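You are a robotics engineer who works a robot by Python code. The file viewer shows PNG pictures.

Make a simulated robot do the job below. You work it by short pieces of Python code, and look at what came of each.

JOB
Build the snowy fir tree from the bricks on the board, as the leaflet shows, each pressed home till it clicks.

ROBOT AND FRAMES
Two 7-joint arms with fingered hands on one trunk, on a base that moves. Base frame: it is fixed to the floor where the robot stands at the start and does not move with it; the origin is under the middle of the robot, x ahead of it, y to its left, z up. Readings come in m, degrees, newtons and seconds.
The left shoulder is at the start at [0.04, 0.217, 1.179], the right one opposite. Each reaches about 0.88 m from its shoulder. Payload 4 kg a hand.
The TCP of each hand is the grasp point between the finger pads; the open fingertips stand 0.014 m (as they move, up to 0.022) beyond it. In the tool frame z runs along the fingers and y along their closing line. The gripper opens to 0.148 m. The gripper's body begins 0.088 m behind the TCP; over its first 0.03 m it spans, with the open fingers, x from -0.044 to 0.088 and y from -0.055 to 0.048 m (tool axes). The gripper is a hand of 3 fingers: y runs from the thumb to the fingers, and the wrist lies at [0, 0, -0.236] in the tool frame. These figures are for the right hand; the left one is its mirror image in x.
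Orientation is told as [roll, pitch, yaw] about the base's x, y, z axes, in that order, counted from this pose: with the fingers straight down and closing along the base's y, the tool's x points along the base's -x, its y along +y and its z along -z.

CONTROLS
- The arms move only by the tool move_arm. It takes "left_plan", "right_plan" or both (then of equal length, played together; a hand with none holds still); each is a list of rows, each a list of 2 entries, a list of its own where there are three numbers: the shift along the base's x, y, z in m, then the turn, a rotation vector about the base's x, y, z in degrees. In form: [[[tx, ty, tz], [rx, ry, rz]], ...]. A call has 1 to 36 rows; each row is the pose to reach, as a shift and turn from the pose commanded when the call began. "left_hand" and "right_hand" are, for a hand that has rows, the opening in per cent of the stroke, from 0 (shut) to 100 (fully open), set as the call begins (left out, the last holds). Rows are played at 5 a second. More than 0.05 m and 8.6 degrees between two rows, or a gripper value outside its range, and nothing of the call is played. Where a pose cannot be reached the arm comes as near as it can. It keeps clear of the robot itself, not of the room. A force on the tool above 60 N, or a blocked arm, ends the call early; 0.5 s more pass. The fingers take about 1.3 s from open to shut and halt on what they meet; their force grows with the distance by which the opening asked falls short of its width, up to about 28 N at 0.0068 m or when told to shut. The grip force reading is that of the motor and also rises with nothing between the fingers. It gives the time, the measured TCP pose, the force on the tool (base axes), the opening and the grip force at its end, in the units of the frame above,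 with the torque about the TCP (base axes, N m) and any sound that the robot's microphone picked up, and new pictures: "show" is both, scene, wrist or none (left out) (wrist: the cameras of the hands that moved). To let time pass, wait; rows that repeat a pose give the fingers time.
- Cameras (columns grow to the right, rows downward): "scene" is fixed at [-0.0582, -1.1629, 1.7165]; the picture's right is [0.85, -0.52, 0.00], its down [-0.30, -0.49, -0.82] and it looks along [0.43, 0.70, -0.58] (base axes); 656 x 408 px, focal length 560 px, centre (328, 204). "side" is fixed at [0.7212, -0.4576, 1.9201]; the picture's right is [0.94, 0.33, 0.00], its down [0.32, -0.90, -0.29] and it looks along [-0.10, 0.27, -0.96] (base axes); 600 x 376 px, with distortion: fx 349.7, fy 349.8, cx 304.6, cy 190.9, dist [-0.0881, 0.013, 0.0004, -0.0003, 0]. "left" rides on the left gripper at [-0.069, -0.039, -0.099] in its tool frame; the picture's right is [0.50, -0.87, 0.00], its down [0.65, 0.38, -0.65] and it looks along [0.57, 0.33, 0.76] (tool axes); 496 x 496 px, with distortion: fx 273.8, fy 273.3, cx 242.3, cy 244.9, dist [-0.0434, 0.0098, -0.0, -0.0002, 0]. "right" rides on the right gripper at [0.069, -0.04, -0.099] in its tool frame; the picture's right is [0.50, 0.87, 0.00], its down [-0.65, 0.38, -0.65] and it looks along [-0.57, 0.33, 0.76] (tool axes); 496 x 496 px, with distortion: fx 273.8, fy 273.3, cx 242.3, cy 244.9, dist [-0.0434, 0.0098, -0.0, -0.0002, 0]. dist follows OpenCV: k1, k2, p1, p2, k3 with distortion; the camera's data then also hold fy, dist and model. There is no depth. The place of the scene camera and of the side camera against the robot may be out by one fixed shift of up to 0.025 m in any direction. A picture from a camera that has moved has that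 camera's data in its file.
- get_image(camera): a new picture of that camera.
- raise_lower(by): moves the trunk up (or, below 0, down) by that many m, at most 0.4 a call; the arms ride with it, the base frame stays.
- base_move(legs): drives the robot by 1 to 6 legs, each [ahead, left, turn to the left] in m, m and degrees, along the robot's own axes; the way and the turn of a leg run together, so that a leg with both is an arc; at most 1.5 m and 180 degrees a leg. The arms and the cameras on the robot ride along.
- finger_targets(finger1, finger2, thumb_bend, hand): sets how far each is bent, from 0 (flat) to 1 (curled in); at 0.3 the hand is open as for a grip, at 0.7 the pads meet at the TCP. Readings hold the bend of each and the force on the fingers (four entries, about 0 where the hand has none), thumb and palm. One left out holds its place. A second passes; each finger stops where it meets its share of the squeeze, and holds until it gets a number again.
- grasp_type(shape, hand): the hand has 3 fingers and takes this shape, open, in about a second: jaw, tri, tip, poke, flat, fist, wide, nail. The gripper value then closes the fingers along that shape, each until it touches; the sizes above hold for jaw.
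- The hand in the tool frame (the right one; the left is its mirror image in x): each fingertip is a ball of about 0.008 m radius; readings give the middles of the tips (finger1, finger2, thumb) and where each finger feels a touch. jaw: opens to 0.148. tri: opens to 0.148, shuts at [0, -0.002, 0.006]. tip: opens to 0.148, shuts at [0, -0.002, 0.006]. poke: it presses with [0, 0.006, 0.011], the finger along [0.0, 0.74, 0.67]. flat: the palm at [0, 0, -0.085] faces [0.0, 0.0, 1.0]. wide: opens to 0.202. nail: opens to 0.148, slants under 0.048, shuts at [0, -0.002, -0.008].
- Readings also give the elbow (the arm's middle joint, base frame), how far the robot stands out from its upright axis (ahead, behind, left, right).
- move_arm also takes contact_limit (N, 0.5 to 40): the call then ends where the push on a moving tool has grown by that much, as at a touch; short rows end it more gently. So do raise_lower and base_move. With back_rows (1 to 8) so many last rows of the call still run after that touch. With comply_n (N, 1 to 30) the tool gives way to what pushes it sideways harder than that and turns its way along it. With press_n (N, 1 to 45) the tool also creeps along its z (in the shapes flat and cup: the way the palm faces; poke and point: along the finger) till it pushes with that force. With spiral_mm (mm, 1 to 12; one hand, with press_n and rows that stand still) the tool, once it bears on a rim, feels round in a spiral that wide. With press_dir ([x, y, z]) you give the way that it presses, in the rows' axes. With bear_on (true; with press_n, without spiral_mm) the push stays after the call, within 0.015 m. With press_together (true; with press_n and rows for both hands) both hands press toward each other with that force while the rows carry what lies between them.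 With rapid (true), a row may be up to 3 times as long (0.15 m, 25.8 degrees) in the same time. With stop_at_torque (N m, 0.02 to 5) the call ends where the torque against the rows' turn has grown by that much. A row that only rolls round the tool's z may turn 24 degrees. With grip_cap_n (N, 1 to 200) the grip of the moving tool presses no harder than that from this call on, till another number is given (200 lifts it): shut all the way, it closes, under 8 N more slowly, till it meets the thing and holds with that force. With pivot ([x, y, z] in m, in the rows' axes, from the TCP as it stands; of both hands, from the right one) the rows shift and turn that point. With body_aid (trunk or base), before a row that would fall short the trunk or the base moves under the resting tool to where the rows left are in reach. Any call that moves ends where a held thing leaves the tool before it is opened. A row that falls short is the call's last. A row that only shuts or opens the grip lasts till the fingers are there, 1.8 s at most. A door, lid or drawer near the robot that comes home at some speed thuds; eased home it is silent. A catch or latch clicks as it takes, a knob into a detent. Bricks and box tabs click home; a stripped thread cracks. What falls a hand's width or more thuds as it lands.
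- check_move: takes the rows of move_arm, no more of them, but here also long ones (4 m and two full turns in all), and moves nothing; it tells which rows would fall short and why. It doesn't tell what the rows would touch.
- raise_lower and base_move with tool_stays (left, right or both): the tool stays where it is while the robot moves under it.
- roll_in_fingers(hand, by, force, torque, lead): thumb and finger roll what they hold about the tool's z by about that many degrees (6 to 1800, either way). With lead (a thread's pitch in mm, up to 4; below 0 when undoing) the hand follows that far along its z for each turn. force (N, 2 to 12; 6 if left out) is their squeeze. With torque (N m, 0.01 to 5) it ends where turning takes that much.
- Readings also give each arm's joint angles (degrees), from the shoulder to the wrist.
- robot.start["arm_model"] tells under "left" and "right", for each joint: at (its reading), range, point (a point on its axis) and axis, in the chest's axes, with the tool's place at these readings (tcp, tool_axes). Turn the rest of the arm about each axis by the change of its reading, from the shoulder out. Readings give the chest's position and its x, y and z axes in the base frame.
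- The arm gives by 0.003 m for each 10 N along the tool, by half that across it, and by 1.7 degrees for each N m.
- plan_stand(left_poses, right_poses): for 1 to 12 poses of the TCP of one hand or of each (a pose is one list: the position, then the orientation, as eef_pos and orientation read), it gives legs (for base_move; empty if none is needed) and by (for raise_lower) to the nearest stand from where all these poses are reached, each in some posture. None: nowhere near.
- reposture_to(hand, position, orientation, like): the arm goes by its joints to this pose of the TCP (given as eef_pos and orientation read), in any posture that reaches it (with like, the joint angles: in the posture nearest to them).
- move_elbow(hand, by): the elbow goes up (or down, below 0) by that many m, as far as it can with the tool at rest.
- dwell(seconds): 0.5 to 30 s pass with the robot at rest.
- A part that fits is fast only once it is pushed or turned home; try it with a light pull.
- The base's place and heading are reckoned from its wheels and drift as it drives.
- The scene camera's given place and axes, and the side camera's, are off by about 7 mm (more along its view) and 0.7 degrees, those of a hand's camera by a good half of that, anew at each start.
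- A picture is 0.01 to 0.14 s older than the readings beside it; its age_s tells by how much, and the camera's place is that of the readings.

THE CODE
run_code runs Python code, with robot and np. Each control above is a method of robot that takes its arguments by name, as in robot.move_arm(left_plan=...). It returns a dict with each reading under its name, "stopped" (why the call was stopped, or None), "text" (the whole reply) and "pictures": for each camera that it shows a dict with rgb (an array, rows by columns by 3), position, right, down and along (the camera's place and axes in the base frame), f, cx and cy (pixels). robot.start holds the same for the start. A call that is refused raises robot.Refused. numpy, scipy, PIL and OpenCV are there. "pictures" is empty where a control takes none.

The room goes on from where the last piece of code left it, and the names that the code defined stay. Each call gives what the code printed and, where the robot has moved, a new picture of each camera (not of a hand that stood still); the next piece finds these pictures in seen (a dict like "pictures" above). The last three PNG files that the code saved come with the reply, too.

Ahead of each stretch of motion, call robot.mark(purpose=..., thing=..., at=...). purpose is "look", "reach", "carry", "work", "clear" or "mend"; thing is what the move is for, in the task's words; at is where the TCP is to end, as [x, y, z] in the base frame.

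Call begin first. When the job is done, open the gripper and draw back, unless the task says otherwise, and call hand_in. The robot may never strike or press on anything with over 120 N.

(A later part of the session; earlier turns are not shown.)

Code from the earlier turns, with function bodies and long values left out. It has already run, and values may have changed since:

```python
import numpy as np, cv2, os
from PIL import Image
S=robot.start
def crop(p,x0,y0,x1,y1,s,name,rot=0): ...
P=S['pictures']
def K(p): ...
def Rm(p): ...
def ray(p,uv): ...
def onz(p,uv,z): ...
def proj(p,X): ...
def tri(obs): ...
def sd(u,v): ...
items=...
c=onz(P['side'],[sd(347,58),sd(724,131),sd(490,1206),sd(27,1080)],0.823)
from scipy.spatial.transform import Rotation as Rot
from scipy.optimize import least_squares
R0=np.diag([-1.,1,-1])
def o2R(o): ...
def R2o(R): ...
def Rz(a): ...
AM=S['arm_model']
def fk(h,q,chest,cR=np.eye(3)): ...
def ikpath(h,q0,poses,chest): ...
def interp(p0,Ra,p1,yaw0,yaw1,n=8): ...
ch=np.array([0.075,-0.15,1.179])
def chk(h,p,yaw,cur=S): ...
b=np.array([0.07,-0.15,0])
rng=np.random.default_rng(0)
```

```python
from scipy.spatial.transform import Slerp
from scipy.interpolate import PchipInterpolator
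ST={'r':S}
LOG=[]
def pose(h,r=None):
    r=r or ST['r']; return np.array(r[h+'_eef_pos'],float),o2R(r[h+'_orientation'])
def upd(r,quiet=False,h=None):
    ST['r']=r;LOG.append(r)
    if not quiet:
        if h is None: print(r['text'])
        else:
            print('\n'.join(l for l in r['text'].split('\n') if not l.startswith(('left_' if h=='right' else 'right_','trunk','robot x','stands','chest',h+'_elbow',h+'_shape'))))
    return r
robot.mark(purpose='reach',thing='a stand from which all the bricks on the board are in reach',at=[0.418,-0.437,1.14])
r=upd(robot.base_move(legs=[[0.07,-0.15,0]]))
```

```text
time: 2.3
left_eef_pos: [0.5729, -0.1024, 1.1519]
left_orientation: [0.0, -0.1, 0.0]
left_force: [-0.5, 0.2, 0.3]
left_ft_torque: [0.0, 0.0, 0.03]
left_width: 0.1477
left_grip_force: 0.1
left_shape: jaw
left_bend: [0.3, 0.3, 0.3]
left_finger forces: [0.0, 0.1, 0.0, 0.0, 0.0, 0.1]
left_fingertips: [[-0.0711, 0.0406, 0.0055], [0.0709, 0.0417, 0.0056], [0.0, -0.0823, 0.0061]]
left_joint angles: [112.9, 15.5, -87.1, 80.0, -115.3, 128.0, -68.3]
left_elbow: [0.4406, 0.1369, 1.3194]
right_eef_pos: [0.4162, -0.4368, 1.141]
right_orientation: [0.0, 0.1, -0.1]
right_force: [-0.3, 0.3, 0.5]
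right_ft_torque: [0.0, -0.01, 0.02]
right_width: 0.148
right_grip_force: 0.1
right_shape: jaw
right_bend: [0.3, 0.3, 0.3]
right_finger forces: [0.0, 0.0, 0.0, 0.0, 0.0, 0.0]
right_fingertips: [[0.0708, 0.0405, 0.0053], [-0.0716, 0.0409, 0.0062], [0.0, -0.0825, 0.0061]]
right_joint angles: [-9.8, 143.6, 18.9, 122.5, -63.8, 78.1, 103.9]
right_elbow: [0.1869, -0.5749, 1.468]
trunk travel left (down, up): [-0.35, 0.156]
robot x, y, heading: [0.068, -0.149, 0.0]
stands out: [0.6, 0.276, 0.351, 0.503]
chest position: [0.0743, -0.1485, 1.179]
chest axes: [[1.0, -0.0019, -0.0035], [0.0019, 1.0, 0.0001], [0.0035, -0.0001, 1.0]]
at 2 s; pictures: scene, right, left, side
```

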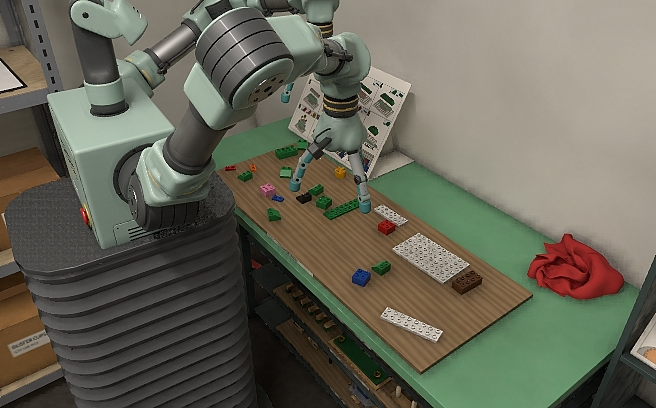

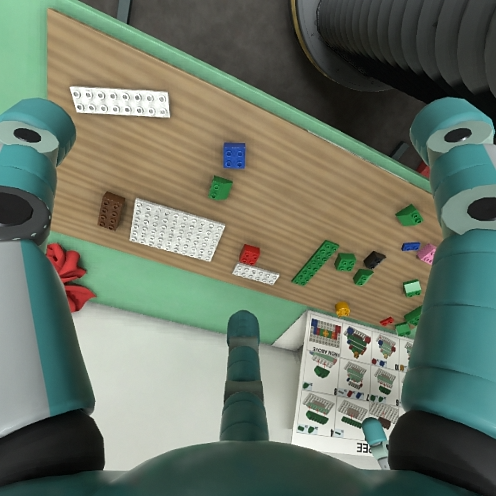

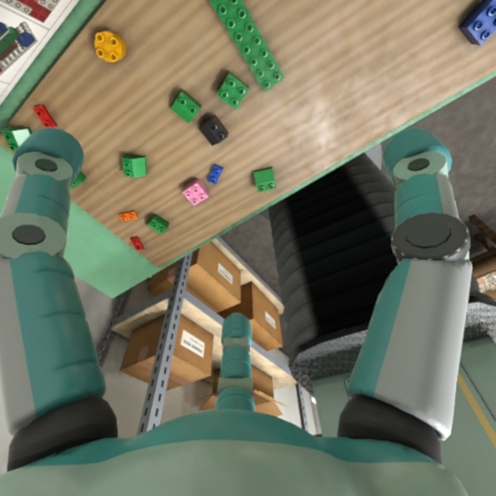

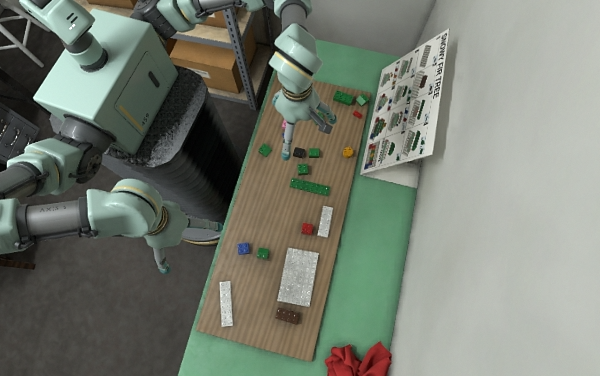

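```python
PB=dict(seen)
HE={}
for h in ['left','right']:
    p,R=pose(h);HE[h]=(R.T@(seen[h]['position']-p),Rm(seen[h])@R);print(h,HE[h])
def campose(h,p,R):
    c=dict(P[h]);c['position']=p+R@HE[h][0];M=HE[h][1]@R.T;c['right'],c['down'],c['along']=M;return c
def path(h,wps,vmax=0.035,wmax=7.0,start=None,nmin=3,ease=True):
    """rows through waypoints [(p,R)...], eased; relative to start"""
    p0,Ra=start or pose(h)
    ps=[p0]+[np.array(w[0],float) for w in wps];Rs=[Ra]+[w[1] for w in wps]
    rv=[np.zeros(3)]
    for R in Rs[1:]:
        v=Rot.from_matrix(R@Ra.T).as_rotvec();a=np.linalg.norm(v)
        if a>1e-6:
            v2=v/a*(a-2*np.pi)
            if np.linalg.norm(v2-rv[-1])<np.linalg.norm(v-rv[-1]): v=v2
        rv.append(v)
    X=np.c_[np.array(ps)-p0,np.degrees(np.array(rv))]
    cost=lambda D:np.maximum(np.linalg.norm(D[:,:3],axis=1)/vmax,np.linalg.norm(D[:,3:],axis=1)/wmax)
    s=np.r_[0,np.cumsum(np.maximum(cost(np.diff(X,axis=0)),1e-3))]
    f=PchipInterpolator(s,X);ss=np.linspace(0,s[-1],600);Y=f(ss)
    L=np.r_[0,np.cumsum(cost(np.diff(Y,axis=0))+1e-9)]
    for ra in ([2.0,1.0,0] if ease else [0]):
        n=max(nmin,int(np.ceil(L[-1]+ra)))
        if n<=36: break
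    t=np.arange(n)+0.5
    v=np.minimum(1,np.minimum(t,n-t)/ra) if ra else np.ones(n)
    u=np.cumsum(v)/v.sum()*L[-1]
    Z=f(np.interp(u,L,ss));Z[-1]=X[-1]
    return [[list(map(float,z[:3])),list(map(float,z[3:]))] for z in Z]
TL,TR,BR,BL=map(np.array,[[0.8775,0.4022,1.0848],[0.921,-0.0129,1.0799],[0.7672,-0.0414,0.8264],[0.728,0.3882,0.8232]])
lc=(TL+TR+BR+BL)/4;ex=(TR-TL+BR-BL);ex/=np.linalg.norm(ex);ey=(BL-TL+BR-TR);ey-=ex*(ey@ex);ey/=np.linalg.norm(ey);en=np.cross(ex,ey)
print(lc,ex,ey,en)
def lookpose(d,ox,oy,tilt):
    c=lc+ex*ox+ey*oy-en*d
    a=np.radians(tilt)
    al=en*np.cos(a)+ey*np.sin(a);dn=ey*np.cos(a)-en*np.sin(a)
    M=np.array([ex,dn,al]);R=M.T@HE['left'][1]
    return c-R@HE['left'][0],R
for d,ox,oy,tl in [(0.29,0.03,0.02,10),(0.27,0.04,0.02,10),(0.27,0.04,0.0,14)]:
    p,R=lookpose(d,ox,oy,tl);c=campose('left',p,R)
    print(p,R[:,2],proj(c,[TL,TR,BR,BL]).round())
    rows=path('left',[(p,R)]);print(len(rows),rows[-1]);print(robot.check_move(left_plan=rows)['text'])
```

```text
left (array([-0.0699, -0.0394, -0.0992]), array([[ 0.4993, -0.8665, -0.0025],
       [ 0.6527,  0.378 , -0.6565],
       [ 0.5698,  0.3262,  0.7542]]))
right (array([ 0.0687, -0.0376, -0.0987]), array([[ 0.5009,  0.8655, -0.002 ],
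       [-0.6554,  0.3777, -0.6541],
       [-0.5653,  0.3291,  0.7564]]))
[0.8234 0.184  0.9536] [ 0.0974 -0.9952 -0.002 ] [-0.5085 -0.0481 -0.8597] [ 0.8555  0.0848 -0.5108]
[0.6673 0.138  1.0048] [0.9949 0.0999 0.0057] [[ -7.  20.]
 [421.  24.]
 [409. 312.]
 [ 34. 312.]]
16 [[0.09436190435569225, 0.24038471011261808, -0.14710740837683023], [-19.130737594906496, -89.40863291366607, 27.774645874661058]]
left hand would fall short: row 10, 11, 12, 13, 14, 15, 16 (row 10: joint 5 at its end (1 is at the shoulder); short by 0.015 m and 5.0 degrees; another posture of the arm reaches the last pose; with body_aid the robot looks for a place from which the rows are in reach)
left fingertips at the last pose, as now bent (base frame): [[0.666, 0.209, 1.047], [0.674, 0.139, 0.924], [0.68, 0.068, 1.047]]
[0.6853 0.1297 0.9946] [0.9949 0.0999 0.0057] [[-39.   6.]
 [424.  10.]
 [411. 320.]
 [ 12. 319.]]
16 [[0.1124470344134233, 0.23212809336013468, -0.15734246336435043], [-19.130737594906496, -89.40863291366607, 27.774645874661058]]
left hand would fall short: row 10, 11, 12, 13, 14, 15, 16 (row 10: joint 5 at its end (1 is at the shoulder); short by 0.016 m and 5.0 degrees; another posture of the arm reaches the last pose; with body_aid the robot looks for a place from which the rows are in reach)
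left fingertips at the last pose, as now bent (base frame): [[0.684, 0.201, 1.037], [0.692, 0.13, 0.914], [0.698, 0.059, 1.037]]
[0.6897 0.1301 1.005 ] [ 0.9929  0.0998 -0.0641] [[-52.  -1.]
 [432.   4.]
 [405. 317.]
 [ 19. 316.]]
16 [[0.1168446658898461, 0.23253763321971255, -0.1469037552968646], [-18.276692051207554, -85.47160234013641, 28.4732243196803]]
left hand would fall short: row 10, 11, 12, 13, 14, 15, 16 (row 10: joint 5 at its end (1 is at the shoulder); short by 0.005 m and 2.0 degrees; another posture of the arm reaches the last pose; with body_aid the robot looks for a place from which the rows are in reach)
left fingertips at the last pose, as now bent (base frame): [[0.692, 0.201, 1.047], [0.691, 0.13, 0.924], [0.706, 0.06, 1.047]]
at 2 s; pictures: scene, side
```

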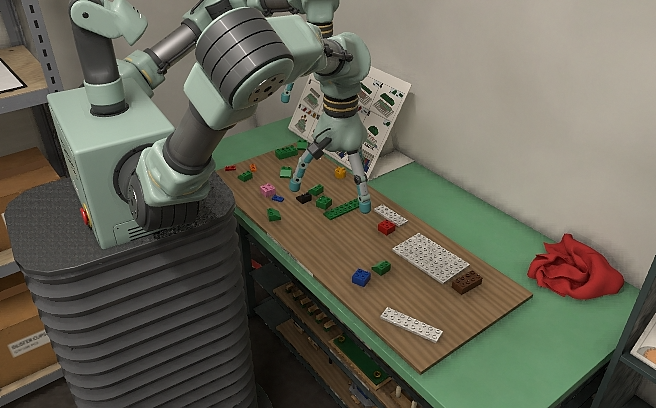

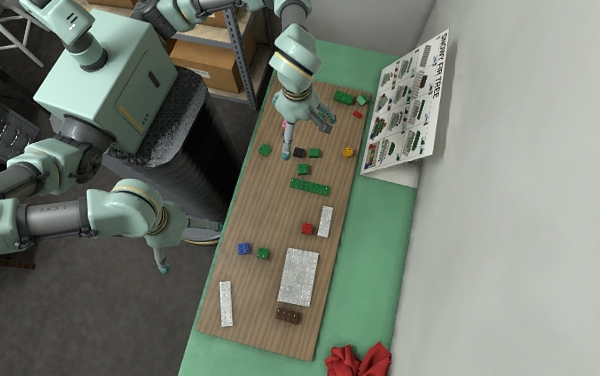

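```python
def lookpose(d,ox,oy,tilt,pan=0,roll=0):
    c=lc+ex*ox+ey*oy-en*d
    a=np.radians(tilt)
    al=en*np.cos(a)+ey*np.sin(a);dn=ey*np.cos(a)-en*np.sin(a)
    M=np.array([ex,dn,al]);M=Rot.from_euler('yz',[pan,roll],degrees=True).as_matrix().T@M
    R=M.T@HE['left'][1]
    return c-R@HE['left'][0],R
for a in [(0.28,0.03,-0.02,18,0,0),(0.28,0.03,-0.05,24,0,0),(0.28,0.06,-0.02,18,-10,0),(0.28,0.0,-0.02,18,10,0),(0.28,0.07,-0.05,24,-12,0),(0.28,0.09,0.0,14,-16,0)]:
    p,R=lookpose(*a);c=campose('left',p,R)
    print(a,p,R[:,2],proj(c,[TL,TR,BR,BL]).round().tolist())
    rows=path('left',[(p,R)]);print(len(rows),robot.check_move(left_plan=rows)['text'])
```

```text
(0.28, 0.03, -0.02, 18, 0, 0) [0.6842 0.1396 1.021 ] [ 0.986   0.0993 -0.1335] [[-40.0, 0.0], [443.0, 5.0], [403.0, 308.0], [40.0, 307.0]]
15 left hand would fall short: row 10, 11, 12, 13, 14, 15 (row 10: joint 5 at its end (1 is at the shoulder); short by 0.007 m and 2.0 degrees; another posture of the arm reaches the last pose; with body_aid the robot looks for a place from which the rows are in reach)
left fingertips at the last pose, as now bent (base frame): [[0.689, 0.211, 1.062], [0.679, 0.139, 0.94], [0.703, 0.07, 1.062]]
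(0.28, 0.03, -0.05, 24, 0, 0) [0.6893 0.1401 1.0381] [ 0.9667  0.0976 -0.2364] [[-55.0, -6.0], [453.0, -1.0], [395.0, 300.0], [51.0, 299.0]]
14 left hand would fall short: row 10, 11, 12, 13, 14 (row 10: joint 5 at its end (1 is at the shoulder); short by 0.006 m and 2.0 degrees; another posture of the arm reaches the last pose; with body_aid the robot looks for a place from which the rows are in reach)
left fingertips at the last pose, as now bent (base frame): [[0.698, 0.212, 1.078], [0.676, 0.139, 0.958], [0.712, 0.071, 1.078]]
(0.28, 0.06, -0.02, 18, -10, 0) [0.6837 0.1317 1.0224] [ 0.9654  0.2288 -0.1243] [[17.0, 39.0], [481.0, -28.0], [442.0, 315.0], [85.0, 301.0]]
15 left hand would fall short: row 11, 12, 13, 14, 15 (row 11: joint 3, 5 at its end (1 is at the shoulder); short by 0.023 m and 7.0 degrees; another posture of the arm reaches the last pose; with body_aid the robot looks for a place from which the rows are in reach)
left fingertips at the last pose, as now bent (base frame): [[0.681, 0.198, 1.073], [0.677, 0.141, 0.942], [0.711, 0.06, 1.054]]
(0.28, 0.0, -0.02, 18, 10, 0) [0.6821 0.1473 1.0225] [ 0.9915 -0.0318 -0.1255] [[-113.0, -56.0], [407.0, 33.0], [367.0, 303.0], [-9.0, 316.0]]
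15 left hand would fall short: row 10, 11, 12, 13, 14, 15 (row 10: joint 5 at its end (1 is at the shoulder); short by 0.004 m and 1.0 degrees; another posture of the arm reaches the last pose; with body_aid the robot looks for a place from which the rows are in reach)
left fingertips at the last pose, as now bent (base frame): [[0.695, 0.223, 1.054], [0.678, 0.137, 0.942], [0.692, 0.082, 1.073]]
(0.28, 0.07, -0.05, 24, -12, 0) [0.6891 0.1265 1.0403] [ 0.9416  0.2526 -0.2222] [[14.0, 43.0], [493.0, -44.0], [437.0, 307.0], [100.0, 292.0]]
14 left hand would fall short: row 11, 12, 13, 14 (row 11: joint 3, 5 at its end (1 is at the shoulder); short by 0.021 m and 6.0 degrees; another posture of the arm reaches the last pose; with body_aid the robot looks for a place from which the rows are in reach)
left fingertips at the last pose, as now bent (base frame): [[0.69, 0.191, 1.092], [0.674, 0.137, 0.962], [0.721, 0.055, 1.067]]
(0.28, 0.09, 0.0, 14, -16, 0) [0.6792 0.1142 1.0135] [ 0.9515  0.3045 -0.0426] [[47.0, 61.0], [476.0, -36.0], [457.0, 324.0], [97.0, 300.0]]
16 left hand would fall short: row 11, 12, 13, 14, 15, 16 (row 11: joint 3, 5 at its end (1 is at the shoulder); short by 0.015 m and 5.0 degrees; another posture of the arm reaches the last pose; with body_aid the robot looks for a place from which the rows are in reach)
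left fingertips at the last pose, as now bent (base frame): [[0.669, 0.175, 1.069], [0.677, 0.13, 0.934], [0.71, 0.042, 1.041]]
at 2 s; pictures: scene, side
```

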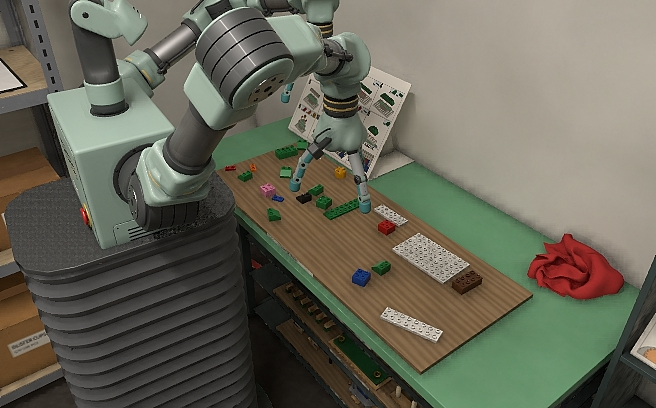

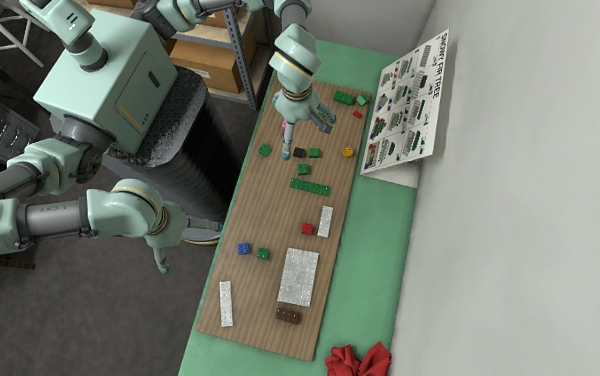

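```python
mk=np.zeros((496,496),np.uint8)
for poly in [[(0,190),(15,135),(50,122),(88,150),(72,250),(110,400),(120,435),(0,496)],[(378,150),(410,122),(455,140),(474,250),(470,496),(335,430),(350,380),(388,250)],[(218,312),(254,312),(256,415),(216,415)],[(0,470),(120,430),(230,405),(340,420),(496,480),(496,496),(0,496)]]:
    cv2.fillPoly(mk,[np.array(poly)],1)
G=np.array([TL+(TR-TL)*a+(BL-TL)*b+((BR-BL)-(TR-TL))*a*b for a in np.linspace(.05,.97,12) for b in np.linspace(.15,.95,8)])
def vis(c):
    uv=proj(c,G);ok=(uv>3).all(1)&(uv<492).all(1);u=np.clip(uv.astype(int),0,495);ok&=mk[u[:,1],u[:,0]]==0
    a=proj(c,G+ex*1e-3)-uv;b=proj(c,G+ey*1e-3)-uv
    return ok,np.sqrt(abs(a[:,0]*b[:,1]-a[:,1]*b[:,0]))
res=[]
for roll in [-150,-120,-90,-60,-30,0,30,60,90,120,150,180]:
    best=[]
    for i in range(1500):
        a=(rng.uniform(.24,.36),rng.uniform(-.12,.12),rng.uniform(-.14,.05),rng.uniform(-10,40),rng.uniform(-30,30),roll)
        p,R=lookpose(*a)
        if R[2,2]>-0.3: continue
        ok,s=vis(campose('left',p,R))
        best.append((s[ok].sum()/len(s)*ok.mean()**3,ok.mean(),s[-16:].mean(),a))
    best.sort(key=lambda x:-x[0]);b=best[0];p,R=lookpose(*b[3])
    rows=path('left',[(p,R)])
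    print(roll,np.round(b[:3],2),np.round(b[3],2),p,R[:,2],len(rows),np.round(rows[-1][1]),robot.check_move(left_plan=rows)['text'][:130].split('\n')[0]);res.append(b[3])
```

```text
-150 [0.63 0.95 0.66] [   0.34   -0.05   -0.09   -7.53  -14.02 -150.  ] [0.6793 0.1958 1.1386] [ 0.3933  0.2091 -0.8953] 27 [  36.   17. -169.] left hand would fall short: row 16, 17, 18, 19, 20, 21, 22, 23, 24, 25, 26, 27 (row 16: joint 7 at its end (1 is at the shoulder);
-120 [0.7  0.99 0.73] [   0.34    0.11   -0.11   13.63   -2.72 -120.  ] [0.6857 0.0657 1.1287] [ 0.231   0.5763 -0.7839] 27 [-16. -54. 160.] every row is in reach
-90 [0.83 0.98 0.9 ] [  0.29   0.06  -0.03   9.43   5.31 -90.  ] [0.6981 0.1198 1.0598] [ 0.5506  0.7145 -0.4316] 24 [-31. -78. 128.] every row is in reach
-60 [0.65 0.97 0.75] [  0.31   0.09  -0.14  20.24  -3.42 -60.  ] [0.7081 0.0934 1.1308] [ 0.636   0.6582 -0.4026] 20 [-11. -75.  95.] every row is in reach
-30 [0.63 0.97 0.54] [  0.33  -0.11  -0.1   38.14  27.02 -30.  ] [0.6558 0.2291 1.1207] [ 0.924   0.1248 -0.3612] 17 [-37. -63.  66.] left hand would fall short: row 15, 16, 17 (row 15: joint 5 at its end (1 is at the shoulder); short by 0.005 m and 2.0 degrees; a
0 [0.71 0.97 0.68] [ 0.34 -0.06 -0.1  38.03 12.18  0.  ] [0.6306 0.2013 1.0957] [ 0.8903 -0.0694 -0.4499] 13 [-26. -59.  34.] every row is in reach
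30 [0.62 0.97 0.65] [ 0.34 -0.07 -0.13 29.26  8.01 30.  ] [0.6508 0.2184 1.1275] [ 0.8584 -0.3343 -0.3889] 12 [-25. -62.   0.] every row is in reach
code9:7: RuntimeWarning: invalid value encountered in cast
  uv=proj(c,G);ok=(uv>3).all(1)&(uv<492).all(1);u=np.clip(uv.astype(int),0,495);ok&=mk[u[:,1],u[:,0]]==0
60 [0.67 0.98 0.7 ] [ 0.34 -0.08 -0.1  17.57  2.81 60.  ] [0.6571 0.2436 1.1193] [ 0.7777 -0.5118 -0.365 ] 14 [-17. -68. -34.] every row is in reach
90 [0.83 0.98 0.88] [ 0.3  -0.06  0.   -1.    7.84 90.  ] [0.6611 0.223  1.0236] [ 0.6604 -0.5941 -0.4591] 16 [ -5. -67. -67.] left hand would fall short: row 16 (row 16: joint 7 at its end (1 is at the shoulder); short by 0.005 m and 2.0 degrees; another p
120 [0.69 0.98 0.74] [  0.33  -0.1   -0.1   13.92   0.02 120.  ] [0.6715 0.2637 1.1159] [ 0.3614 -0.5355 -0.7632] 17 [ -5. -45. -94.] left hand would fall short: row 14, 15, 16, 17 (row 14: joint 7 at its end (1 is at the shoulder); short by 0.017 m and 5.0 degree
150 [0.65 0.97 0.87] [  0.36   0.07  -0.03  -7.76  16.13 150.  ] [0.6426 0.1208 1.0987] [ 0.418  -0.1068 -0.9021] 19 [  20.  -22. -111.] every row is in reach
180 [0.73 0.99 0.83] [  0.36   0.05  -0.12  -2.81   7.59 180.  ] [0.6876 0.1418 1.1761] [ 0.3424  0.133  -0.93  ] 22 [  28.    0. -136.] left hand would fall short: row 15, 16, 17, 18, 19, 20, 21, 22 (row 15: joint 7 at its end (1 is at the shoulder); short by 0.003
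at 2 s; pictures: scene, side
```

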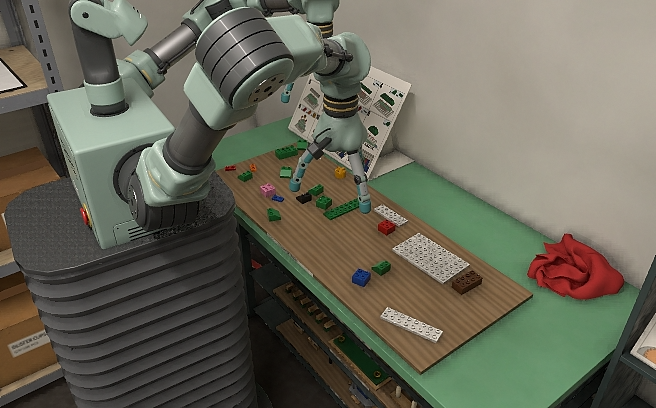

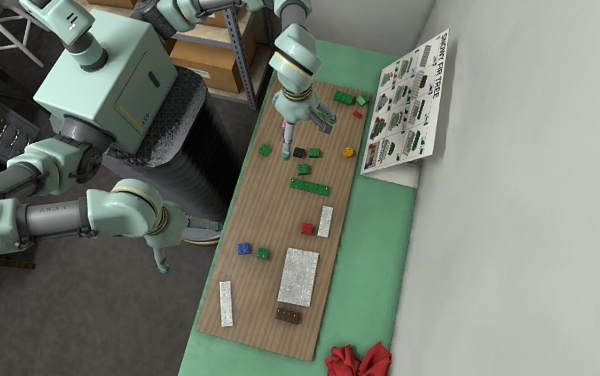

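```python
G=np.array([TL+(TR-TL)*a+(BL-TL)*b+((BR-BL)-(TR-TL))*a*b for a in np.linspace(.08,.97,12) for b in np.linspace(.15,.97,8)])
w=np.ones((12,8));w[:3]=0.2;w[:3,5:]=0.6;w[6:,5:]=2;w=w.ravel()/w.sum()
best=[]
for i in range(12000):
    a=(rng.uniform(.2,.32),rng.uniform(-.08,.1),rng.uniform(-.06,.08),rng.uniform(-15,20),rng.uniform(-20,20),rng.uniform(70,88))
    p,R=lookpose(*a)
    if R[2,2]>-0.3: continue
    with np.errstate(all='ignore'): ok,s=vis(campose('left',p,R))
    best.append(((s*w)[ok].sum()*(w[ok].sum())**3,w[ok].sum(),s[-16:].mean(),a))
best.sort(key=lambda x:-x[0])
for b in best[:6]:
    p,R=lookpose(*b[3]);rows=path('left',[(p,R)])
    print(np.round(b[:3],2),np.round(b[3],3),p,R[:,2],len(rows),np.round(rows[-1][1]),robot.check_move(left_plan=rows)['text'], proj(campose('left',p,R),[TL,TR,BR,BL]).round().tolist())
```

```text
[0.94 0.99 0.97] [ 0.272 -0.029  0.012  7.665 -3.809 83.2  ] [0.6864 0.1955 1.0099] [ 0.7301 -0.5766 -0.3665] 16 [ -4. -72. -61.] every row is in reach
left fingertips at the last pose, as now bent (base frame): [[0.713, 0.171, 1.085], [0.725, 0.257, 0.973], [0.635, 0.147, 0.969]] [[37.0, 407.0], [91.0, -12.0], [383.0, 21.0], [334.0, 427.0]]
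[0.94 0.99 0.96] [  0.278  -0.006   0.043  12.646 -14.935  85.587] [0.6747 0.1731 0.9983] [ 0.7577 -0.5677 -0.3218] 17 [  1. -76. -65.] every row is in reach
left fingertips at the last pose, as now bent (base frame): [[0.694, 0.145, 1.075], [0.717, 0.236, 0.969], [0.628, 0.128, 0.95]] [[61.0, 417.0], [90.0, 31.0], [375.0, 26.0], [341.0, 444.0]]
[0.93 0.98 1.02] [  0.269  -0.005   0.016  15.849 -12.644  79.397] [0.6894 0.1759 1.0057] [ 0.7693 -0.5414 -0.3389] 16 [ -3. -74. -57.] every row is in reach
left fingertips at the last pose, as now bent (base frame): [[0.717, 0.156, 1.082], [0.724, 0.239, 0.967], [0.642, 0.123, 0.966]] [[27.0, 405.0], [98.0, -14.0], [398.0, 36.0], [317.0, 444.0]]
[0.93 0.98 0.98] [ 0.263 -0.022  0.054 -9.392  4.653 87.683] [0.6832 0.1873 0.9856] [ 0.7496 -0.5875 -0.3046] 17 [  2. -77. -67.] every row is in reach
left fingertips at the last pose, as now bent (base frame): [[0.698, 0.156, 1.062], [0.729, 0.25, 0.959], [0.637, 0.145, 0.934]] [[60.0, 421.0], [82.0, 26.0], [374.0, -0.0], [358.0, 448.0]]
[0.92 1.   0.9 ] [  0.284  -0.059   0.045 -11.13    8.04   86.478] [0.6649 0.222  1.0007] [ 0.7441 -0.5913 -0.3106] 17 [  0. -77. -66.] every row is in reach
left fingertips at the last pose, as now bent (base frame): [[0.682, 0.193, 1.077], [0.71, 0.284, 0.972], [0.617, 0.178, 0.952]] [[68.0, 377.0], [99.0, 5.0], [371.0, -9.0], [350.0, 401.0]]
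[0.92 0.98 0.99] [ 0.266 -0.021  0.008  5.435 -4.119 85.246] [0.6974 0.1884 1.0154] [ 0.7327 -0.5802 -0.3554] 16 [ -2. -73. -64.] every row is in reach
left fingertips at the last pose, as now bent (base frame): [[0.721, 0.161, 1.091], [0.738, 0.251, 0.982], [0.647, 0.142, 0.971]] [[60.0, 423.0], [99.0, 5.0], [396.0, 18.0], [360.0, 440.0]]
at 2 s; pictures: scene, side
```

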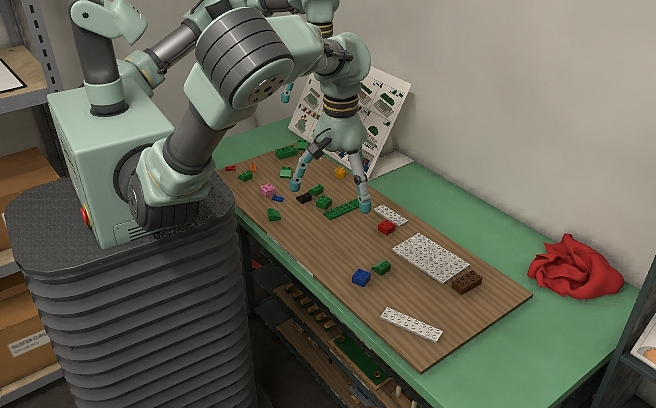

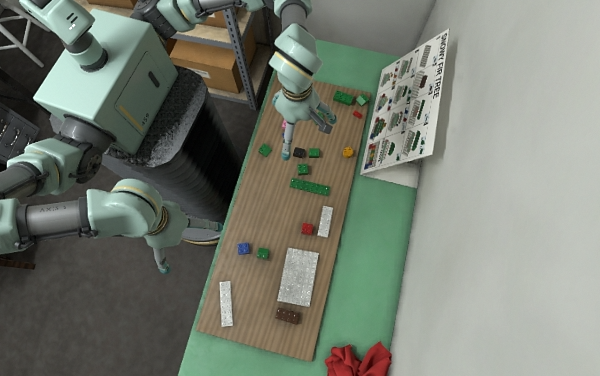

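```python
p,R=lookpose(*best[0][3])
robot.mark(purpose='look',thing='the leaflet',at=list(p))
r=upd(robot.move_arm(left_plan=path('left',[(p,R)]),show='wrist'),h='left')
PL=r['pictures']['left']
ims=[PL['rgb'].astype(np.float32)]+[robot.get_image(camera='left')['pictures']['left']['rgb'].astype(np.float32) for i in range(5)]
av=np.mean(ims,0)
print(np.std(ims,0).mean())
def rect(c,img,a0,a1,b0,b1,W):
    H=int(W*(b1-b0)*0.30/((a1-a0)*0.425))
    A,B=np.meshgrid(np.linspace(a0,a1,W),np.linspace(b0,b1,H))
    X=TL+A[...,None]*(TR-TL)+B[...,None]*(BL-TL)+(A*B)[...,None]*((BR-BL)-(TR-TL))
    uv=proj(c,X).reshape(H,W,2).astype(np.float32)
    return np.clip(cv2.remap(img,uv[...,0],uv[...,1],cv2.INTER_LANCZOS4),0,255).astype(np.uint8)
sh=av+1.0*(av-cv2.GaussianBlur(av,(0,0),1.0))
Image.fromarray(rect(PL,sh,-0.03,1.03,-0.03,1.05,1500)).save('a.png')
```

```text
time: 6.9
left_eef_pos: [0.6871, 0.195, 1.0119]
left_orientation: [52.8, -52.4, -97.4]
left_force: [0.7, 0.5, -0.1]
left_ft_torque: [-0.01, 0.01, 0.01]
left_width: 0.1477
left_grip_force: 0.2
left_bend: [0.3, 0.3, 0.3]
left_finger forces: [0.1, 0.0, 0.0, 0.0, 0.0, 0.0]
left_fingertips: [[-0.0711, 0.0406, 0.0055], [0.0709, 0.0417, 0.0056], [0.0, -0.0823, 0.0061]]
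left_joint angles: [59.4, 70.6, -63.5, 94.0, -68.6, 29.7, -171.6]
left joints allow a turn about the tool's z of: [0.0, -360.0]
6.8644266
at 7 s; pictures: scene, left, side, a.png
```

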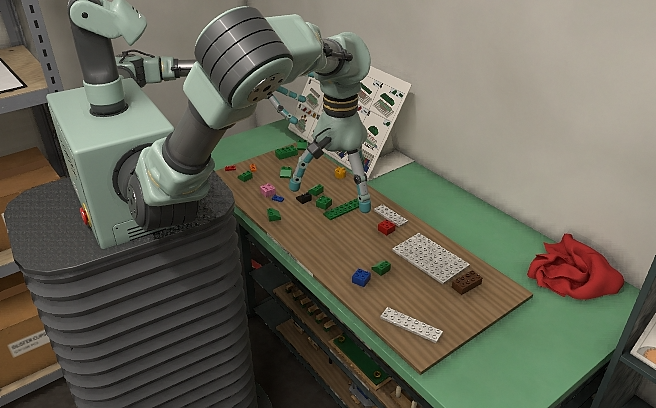

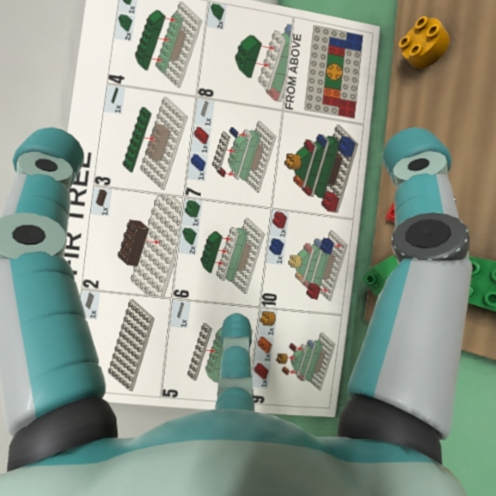

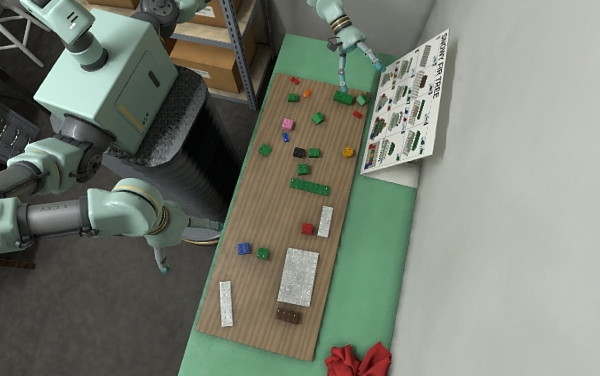

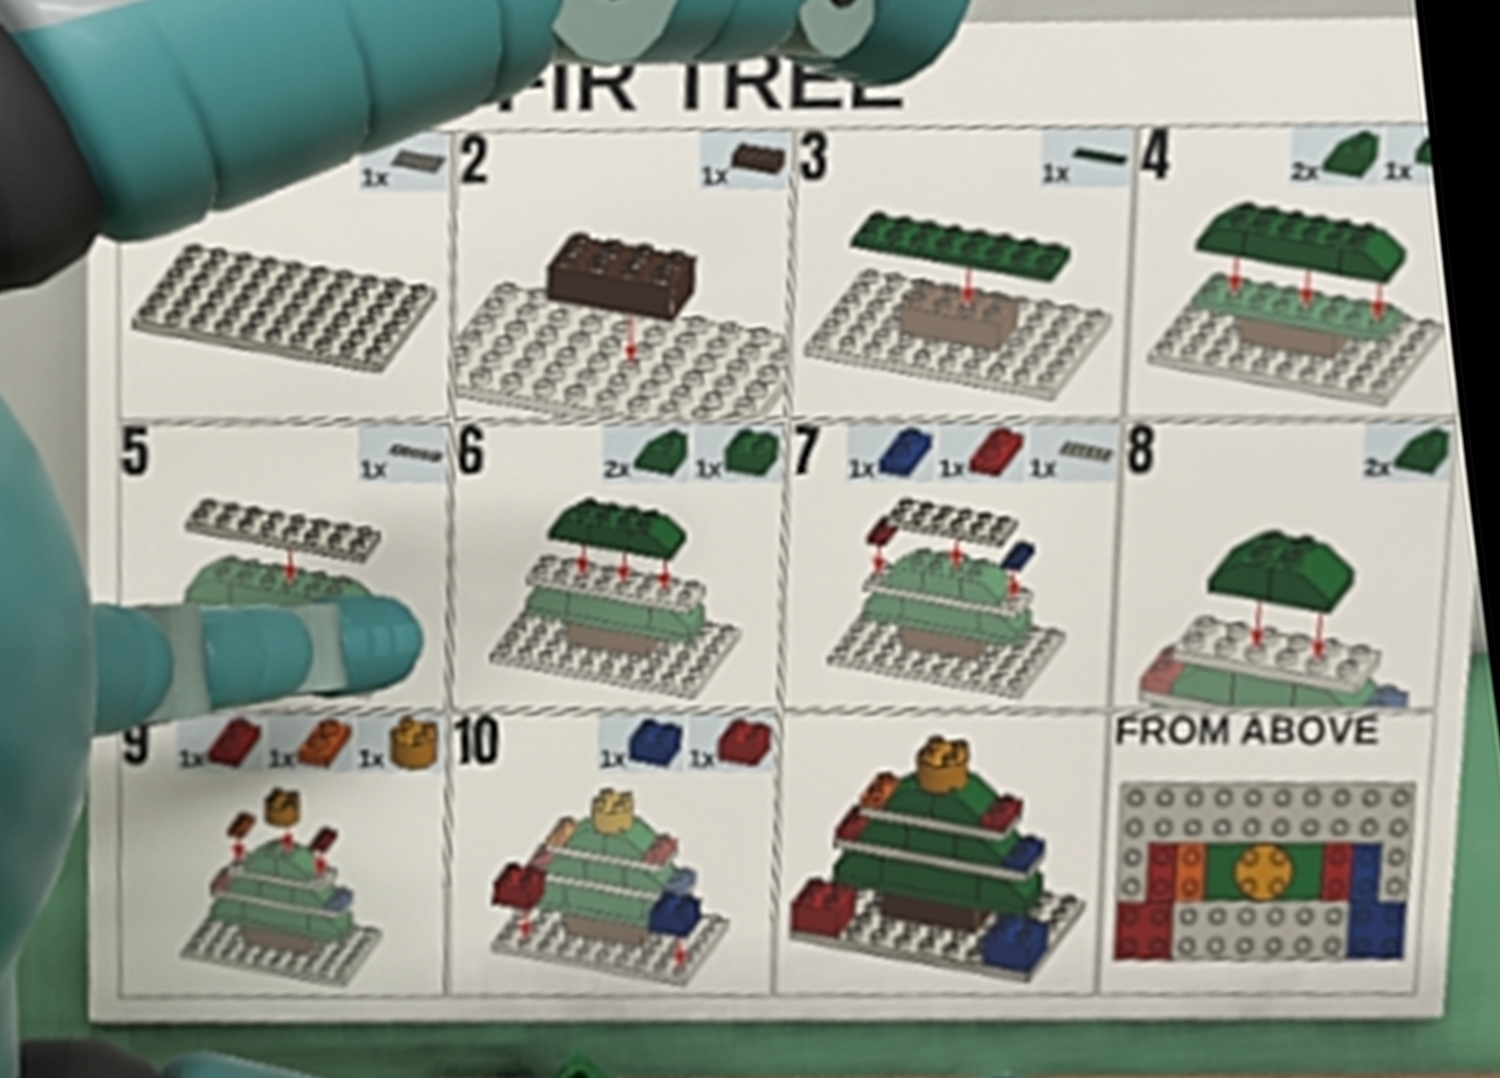

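```python
print([float(np.abs(ims[i]-ims[-1]).mean()) for i in range(6)],[float(x.mean()) for x in ims])
PL=seen['left']
av=np.mean(ims[1:],0);sh=av+1.0*(av-cv2.GaussianBlur(av,(0,0),1.0))
Image.fromarray(rect(PL,sh,0.26,1.0,0.08,0.42,1600)).save('a.png')
Image.fromarray(rect(PL,sh,0.26,1.0,0.38,0.72,1600)).save('b.png')
Image.fromarray(rect(PL,sh,0.26,1.0,0.66,1.0,1600)).save('c.png')
```

```text
[5.228363037109375, 5.092766284942627, 12.998127937316895, 3.6308398246765137, 10.447713851928711, 0.0] [132.70680236816406, 143.0225830078125, 150.9305877685547, 134.3115234375, 148.3800811767578, 137.9326934814453]
at 7 s; pictures: a.png, b.png, c.png
```

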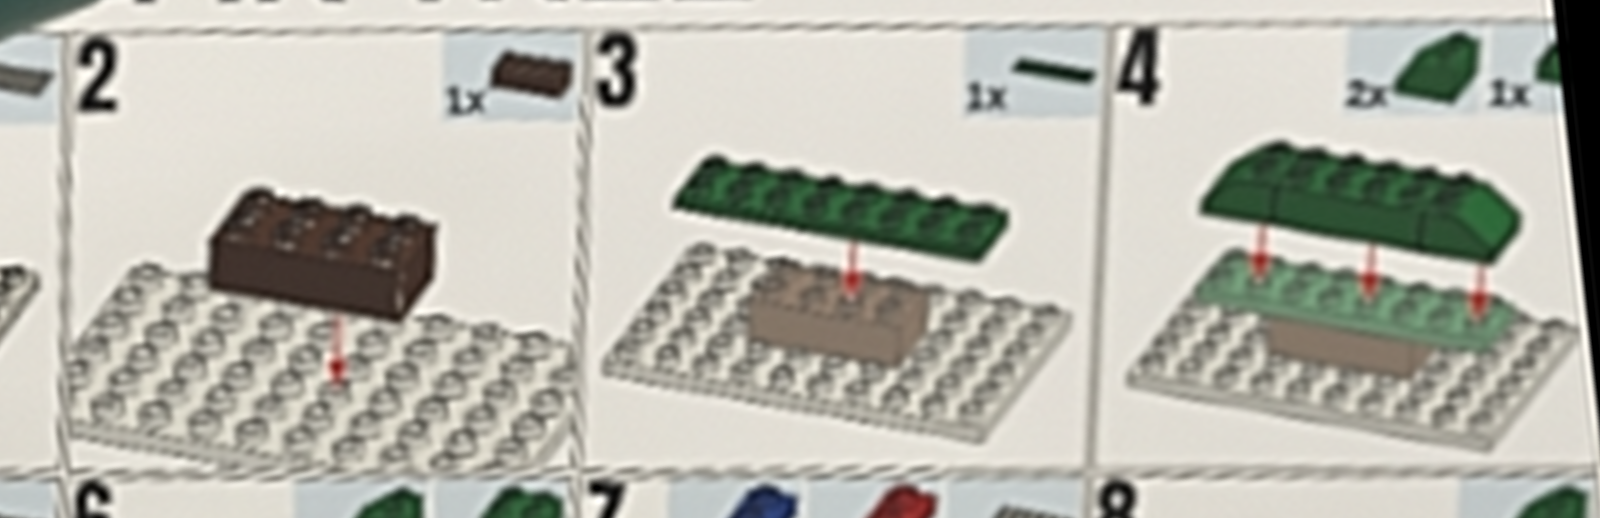

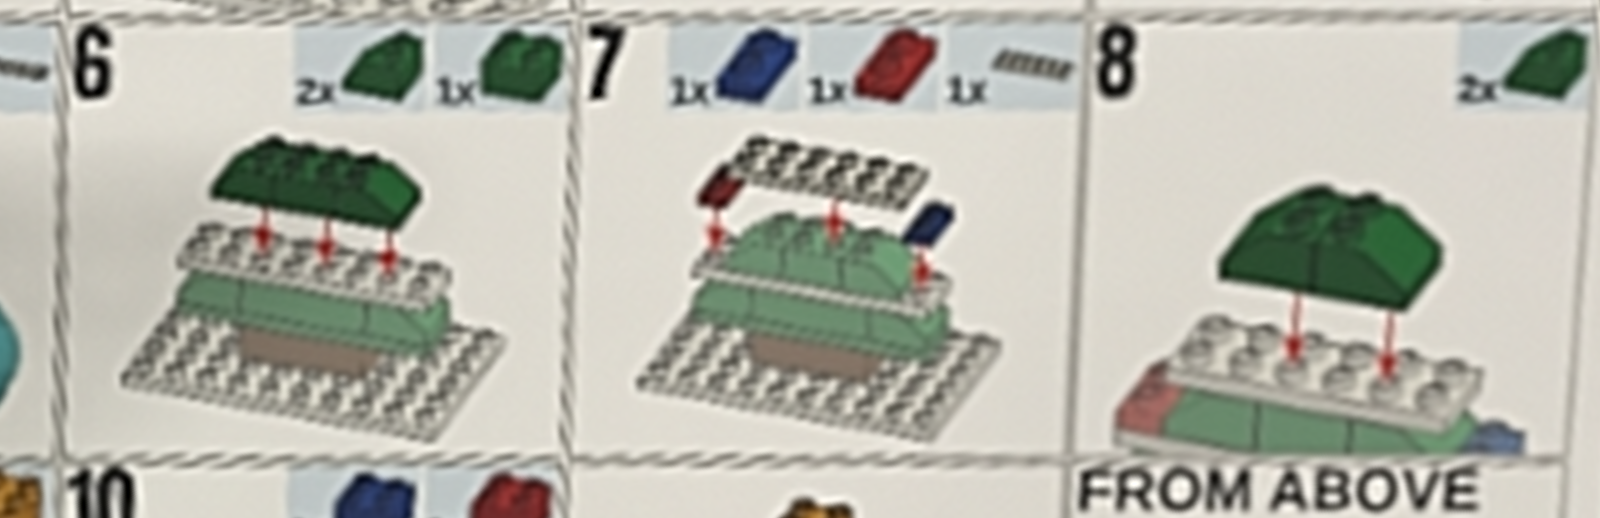

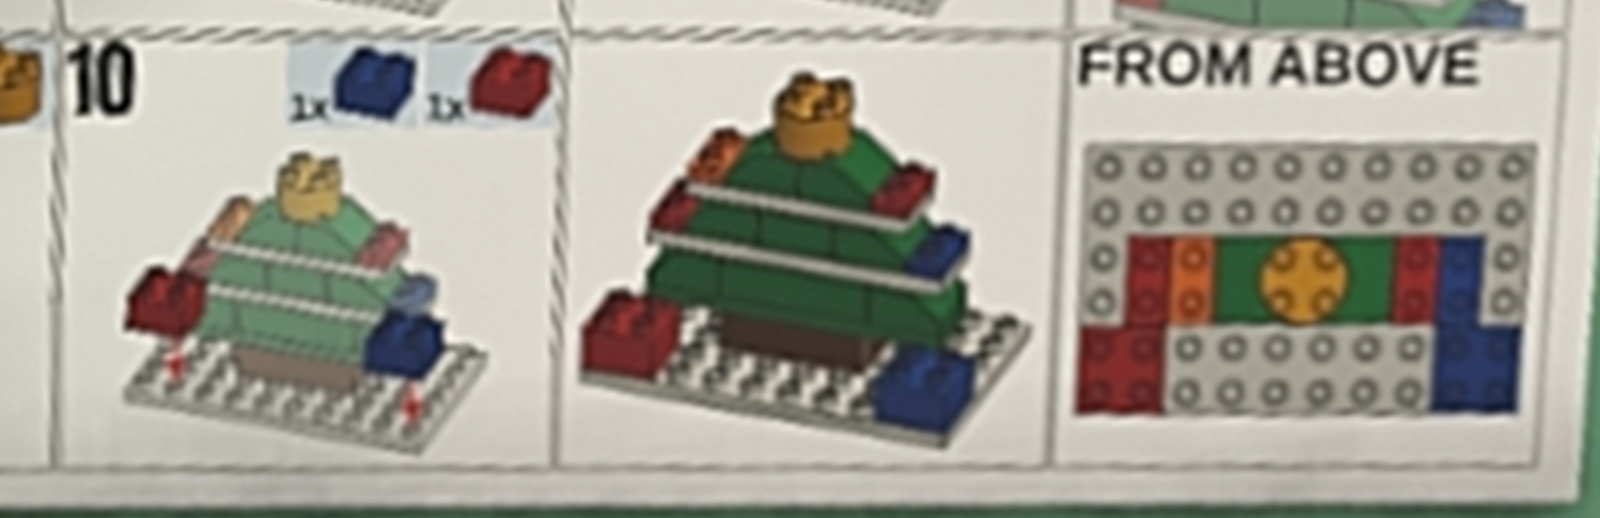

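```python
ch=np.array(ST['r']['chest position'])
tgt=np.array([0.655,-0.42,1.0])
q0=np.array(ST['r']['right_joint angles'])
for like in [[100,25,-90,65,-115,110,-10],[80,30,-70,65,-130,120,-10]]:
    o=ikpath('right',like,[(tgt,Rz(99)@R0)]*2,ch)[-1];q1=o[0];print(np.round(q1),o[1])
    for s in np.linspace(0,1,9):
        p,R,pts=fk('right',q0+(q1-q0)*s,ch);print(p.round(2),R[:,2].round(2),pts[3].round(2))
for t in [(0.50,-0.30,0.9),(0.5,-0.23,0.87)]:
    o=ikpath('left',[77,2,-92,87,-136,105,-38],[(np.array(t),R0)]*2,ch)[-1];print(np.round(o[0]),o[1])
```

```text
[  99.   37.  -96.   74. -119.  112.   -9.] 3.424404214764979e-07
[ 0.41 -0.43  1.14] [ 0.  0. -1.] [ 0.19 -0.57  1.47]
[ 0.42 -0.53  1.16] [ 0.15  0.11 -0.98] [ 0.12 -0.64  1.42]
[ 0.42 -0.6   1.13] [ 0.24  0.23 -0.94] [ 0.09 -0.69  1.34]
[ 0.43 -0.63  1.07] [ 0.26  0.36 -0.9 ] [ 0.09 -0.72  1.26]
[ 0.46 -0.61  1.01] [ 0.22  0.46 -0.86] [ 0.14 -0.73  1.18]
[ 0.51 -0.56  0.96] [ 0.12  0.51 -0.85] [ 0.21 -0.71  1.14]
[ 0.56 -0.5   0.95] [ 0.01  0.46 -0.89] [ 0.29 -0.68  1.13]
[ 0.61 -0.45  0.96] [-0.05  0.28 -0.96] [ 0.36 -0.63  1.16]
[ 0.66 -0.42  1.  ] [ 0.  0. -1.] [ 0.41 -0.56  1.22]
[  90.   37.  -79.   74. -137.  125.  -16.] 5.1328829402173484e-08
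[ 0.41 -0.43  1.14] [ 0.  0. -1.] [ 0.19 -0.57  1.47]
[ 0.42 -0.53  1.16] [ 0.15  0.08 -0.99] [ 0.13 -0.64  1.42]
[ 0.42 -0.6   1.14] [ 0.23  0.17 -0.96] [ 0.09 -0.69  1.34]
[ 0.43 -0.64  1.08] [ 0.25  0.28 -0.93] [ 0.1  -0.72  1.26]
[ 0.46 -0.63  1.02] [ 0.21  0.37 -0.91] [ 0.14 -0.73  1.19]
[ 0.51 -0.59  0.97] [ 0.13  0.42 -0.9 ] [ 0.2  -0.72  1.13]
[ 0.56 -0.54  0.95] [ 0.03  0.38 -0.92] [ 0.28 -0.68  1.12]
[ 0.61 -0.47  0.96] [-0.03  0.24 -0.97] [ 0.36 -0.63  1.14]
[ 0.66 -0.42  1.  ] [ 0.  0. -1.] [ 0.42 -0.56  1.19]
[  83.  -10.  -89.   78. -133.  110.  -38.] 2.992413907260544e-07
[  80.    1.  -91.   91. -135.  108.  -35.] 5.747241175621011e-08
at 7 s; pictures: none, as the robot has not moved
```

```python
robot.mark(purpose='reach',thing='the white 6x10 base plate',at=list(tgt))
r=upd(robot.reposture_to(hand='right',position=list(tgt),orientation=[0,0,99],like=[99,37,-96,74,-119,112,-9]),h='right')
```

```text
time: 12.1
right_eef_pos: [0.655, -0.4206, 1.0001]
right_orientation: [0.2, -0.3, 98.9]
right_force: [0.0, -1.0, 0.4]
right_ft_torque: [-0.01, 0.01, -0.02]
right_width: 0.148
right_grip_force: 0.0
right_bend: [0.3, 0.3, 0.3]
right_finger forces: [0.1, 0.0, 0.1, 0.0, 0.1, 0.0]
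right_fingertips: [[0.0708, 0.0405, 0.0053], [-0.0716, 0.0409, 0.0062], [0.0, -0.0825, 0.0061]]
right_joint angles: [99.0, 37.8, -95.1, 75.5, -119.9, 112.5, -8.3]
at 12 s; pictures: scene, right, side
```

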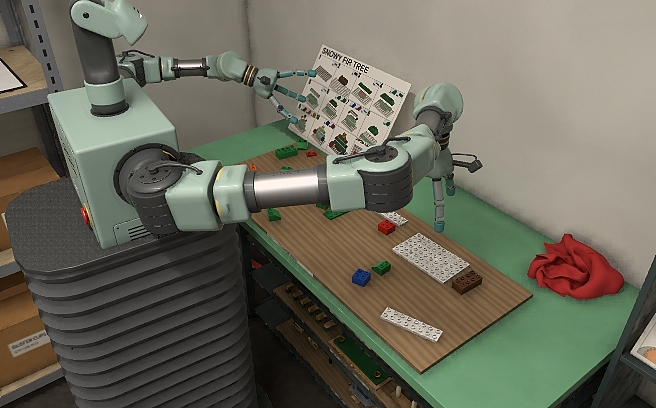

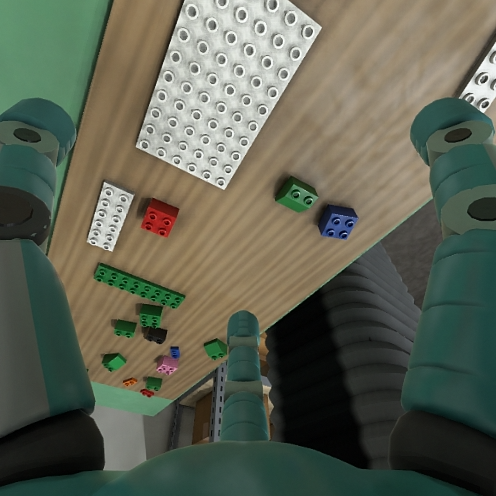

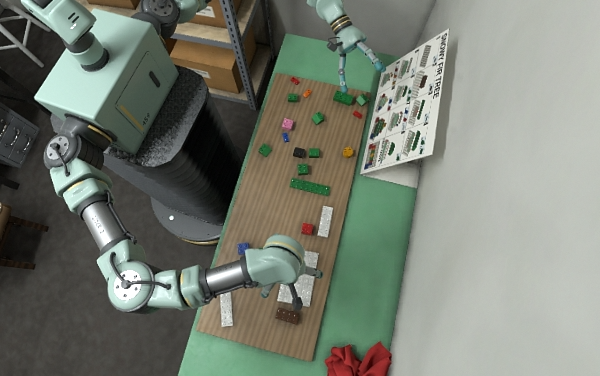

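```python
VIEWS=[]
def grab(h,n=3):
    """mean of a few stills of the resting camera, with the reading"""
    rs=[robot.get_image(camera=h) for i in range(n)]
    c=dict(rs[-1]['pictures'][h]);im=[x['pictures'][h]['rgb'].astype(np.float32) for x in rs]
    m=np.mean([x.mean() for x in im]);c['img']=np.mean([x*m/x.mean() for x in im],0);c['rgb']=np.clip(c['img'],0,255).astype(np.uint8)
    if h in('left','right'):
        c['tcp'],c['R']=pose(h);c['hand']=h;c['r']=ST['r'];VIEWS.append(c)
    return c
V1=grab('right')
print(V1['R'].T@(V1['position']-V1['tcp']),Rm(V1)@V1['R'])
print(robot.get_image(camera='right').keys())
crop(V1,120,0,370,250,5,'a.png')
```

```text
[ 0.0664 -0.0392 -0.0982] [[ 0.5017  0.865  -0.    ]
 [-0.6562  0.3804 -0.6516]
 [-0.5638  0.3269  0.7585]]
dict_keys(['stopped', 'text', 'taken', 'pictures'])
at 12 s; pictures: a.png
```

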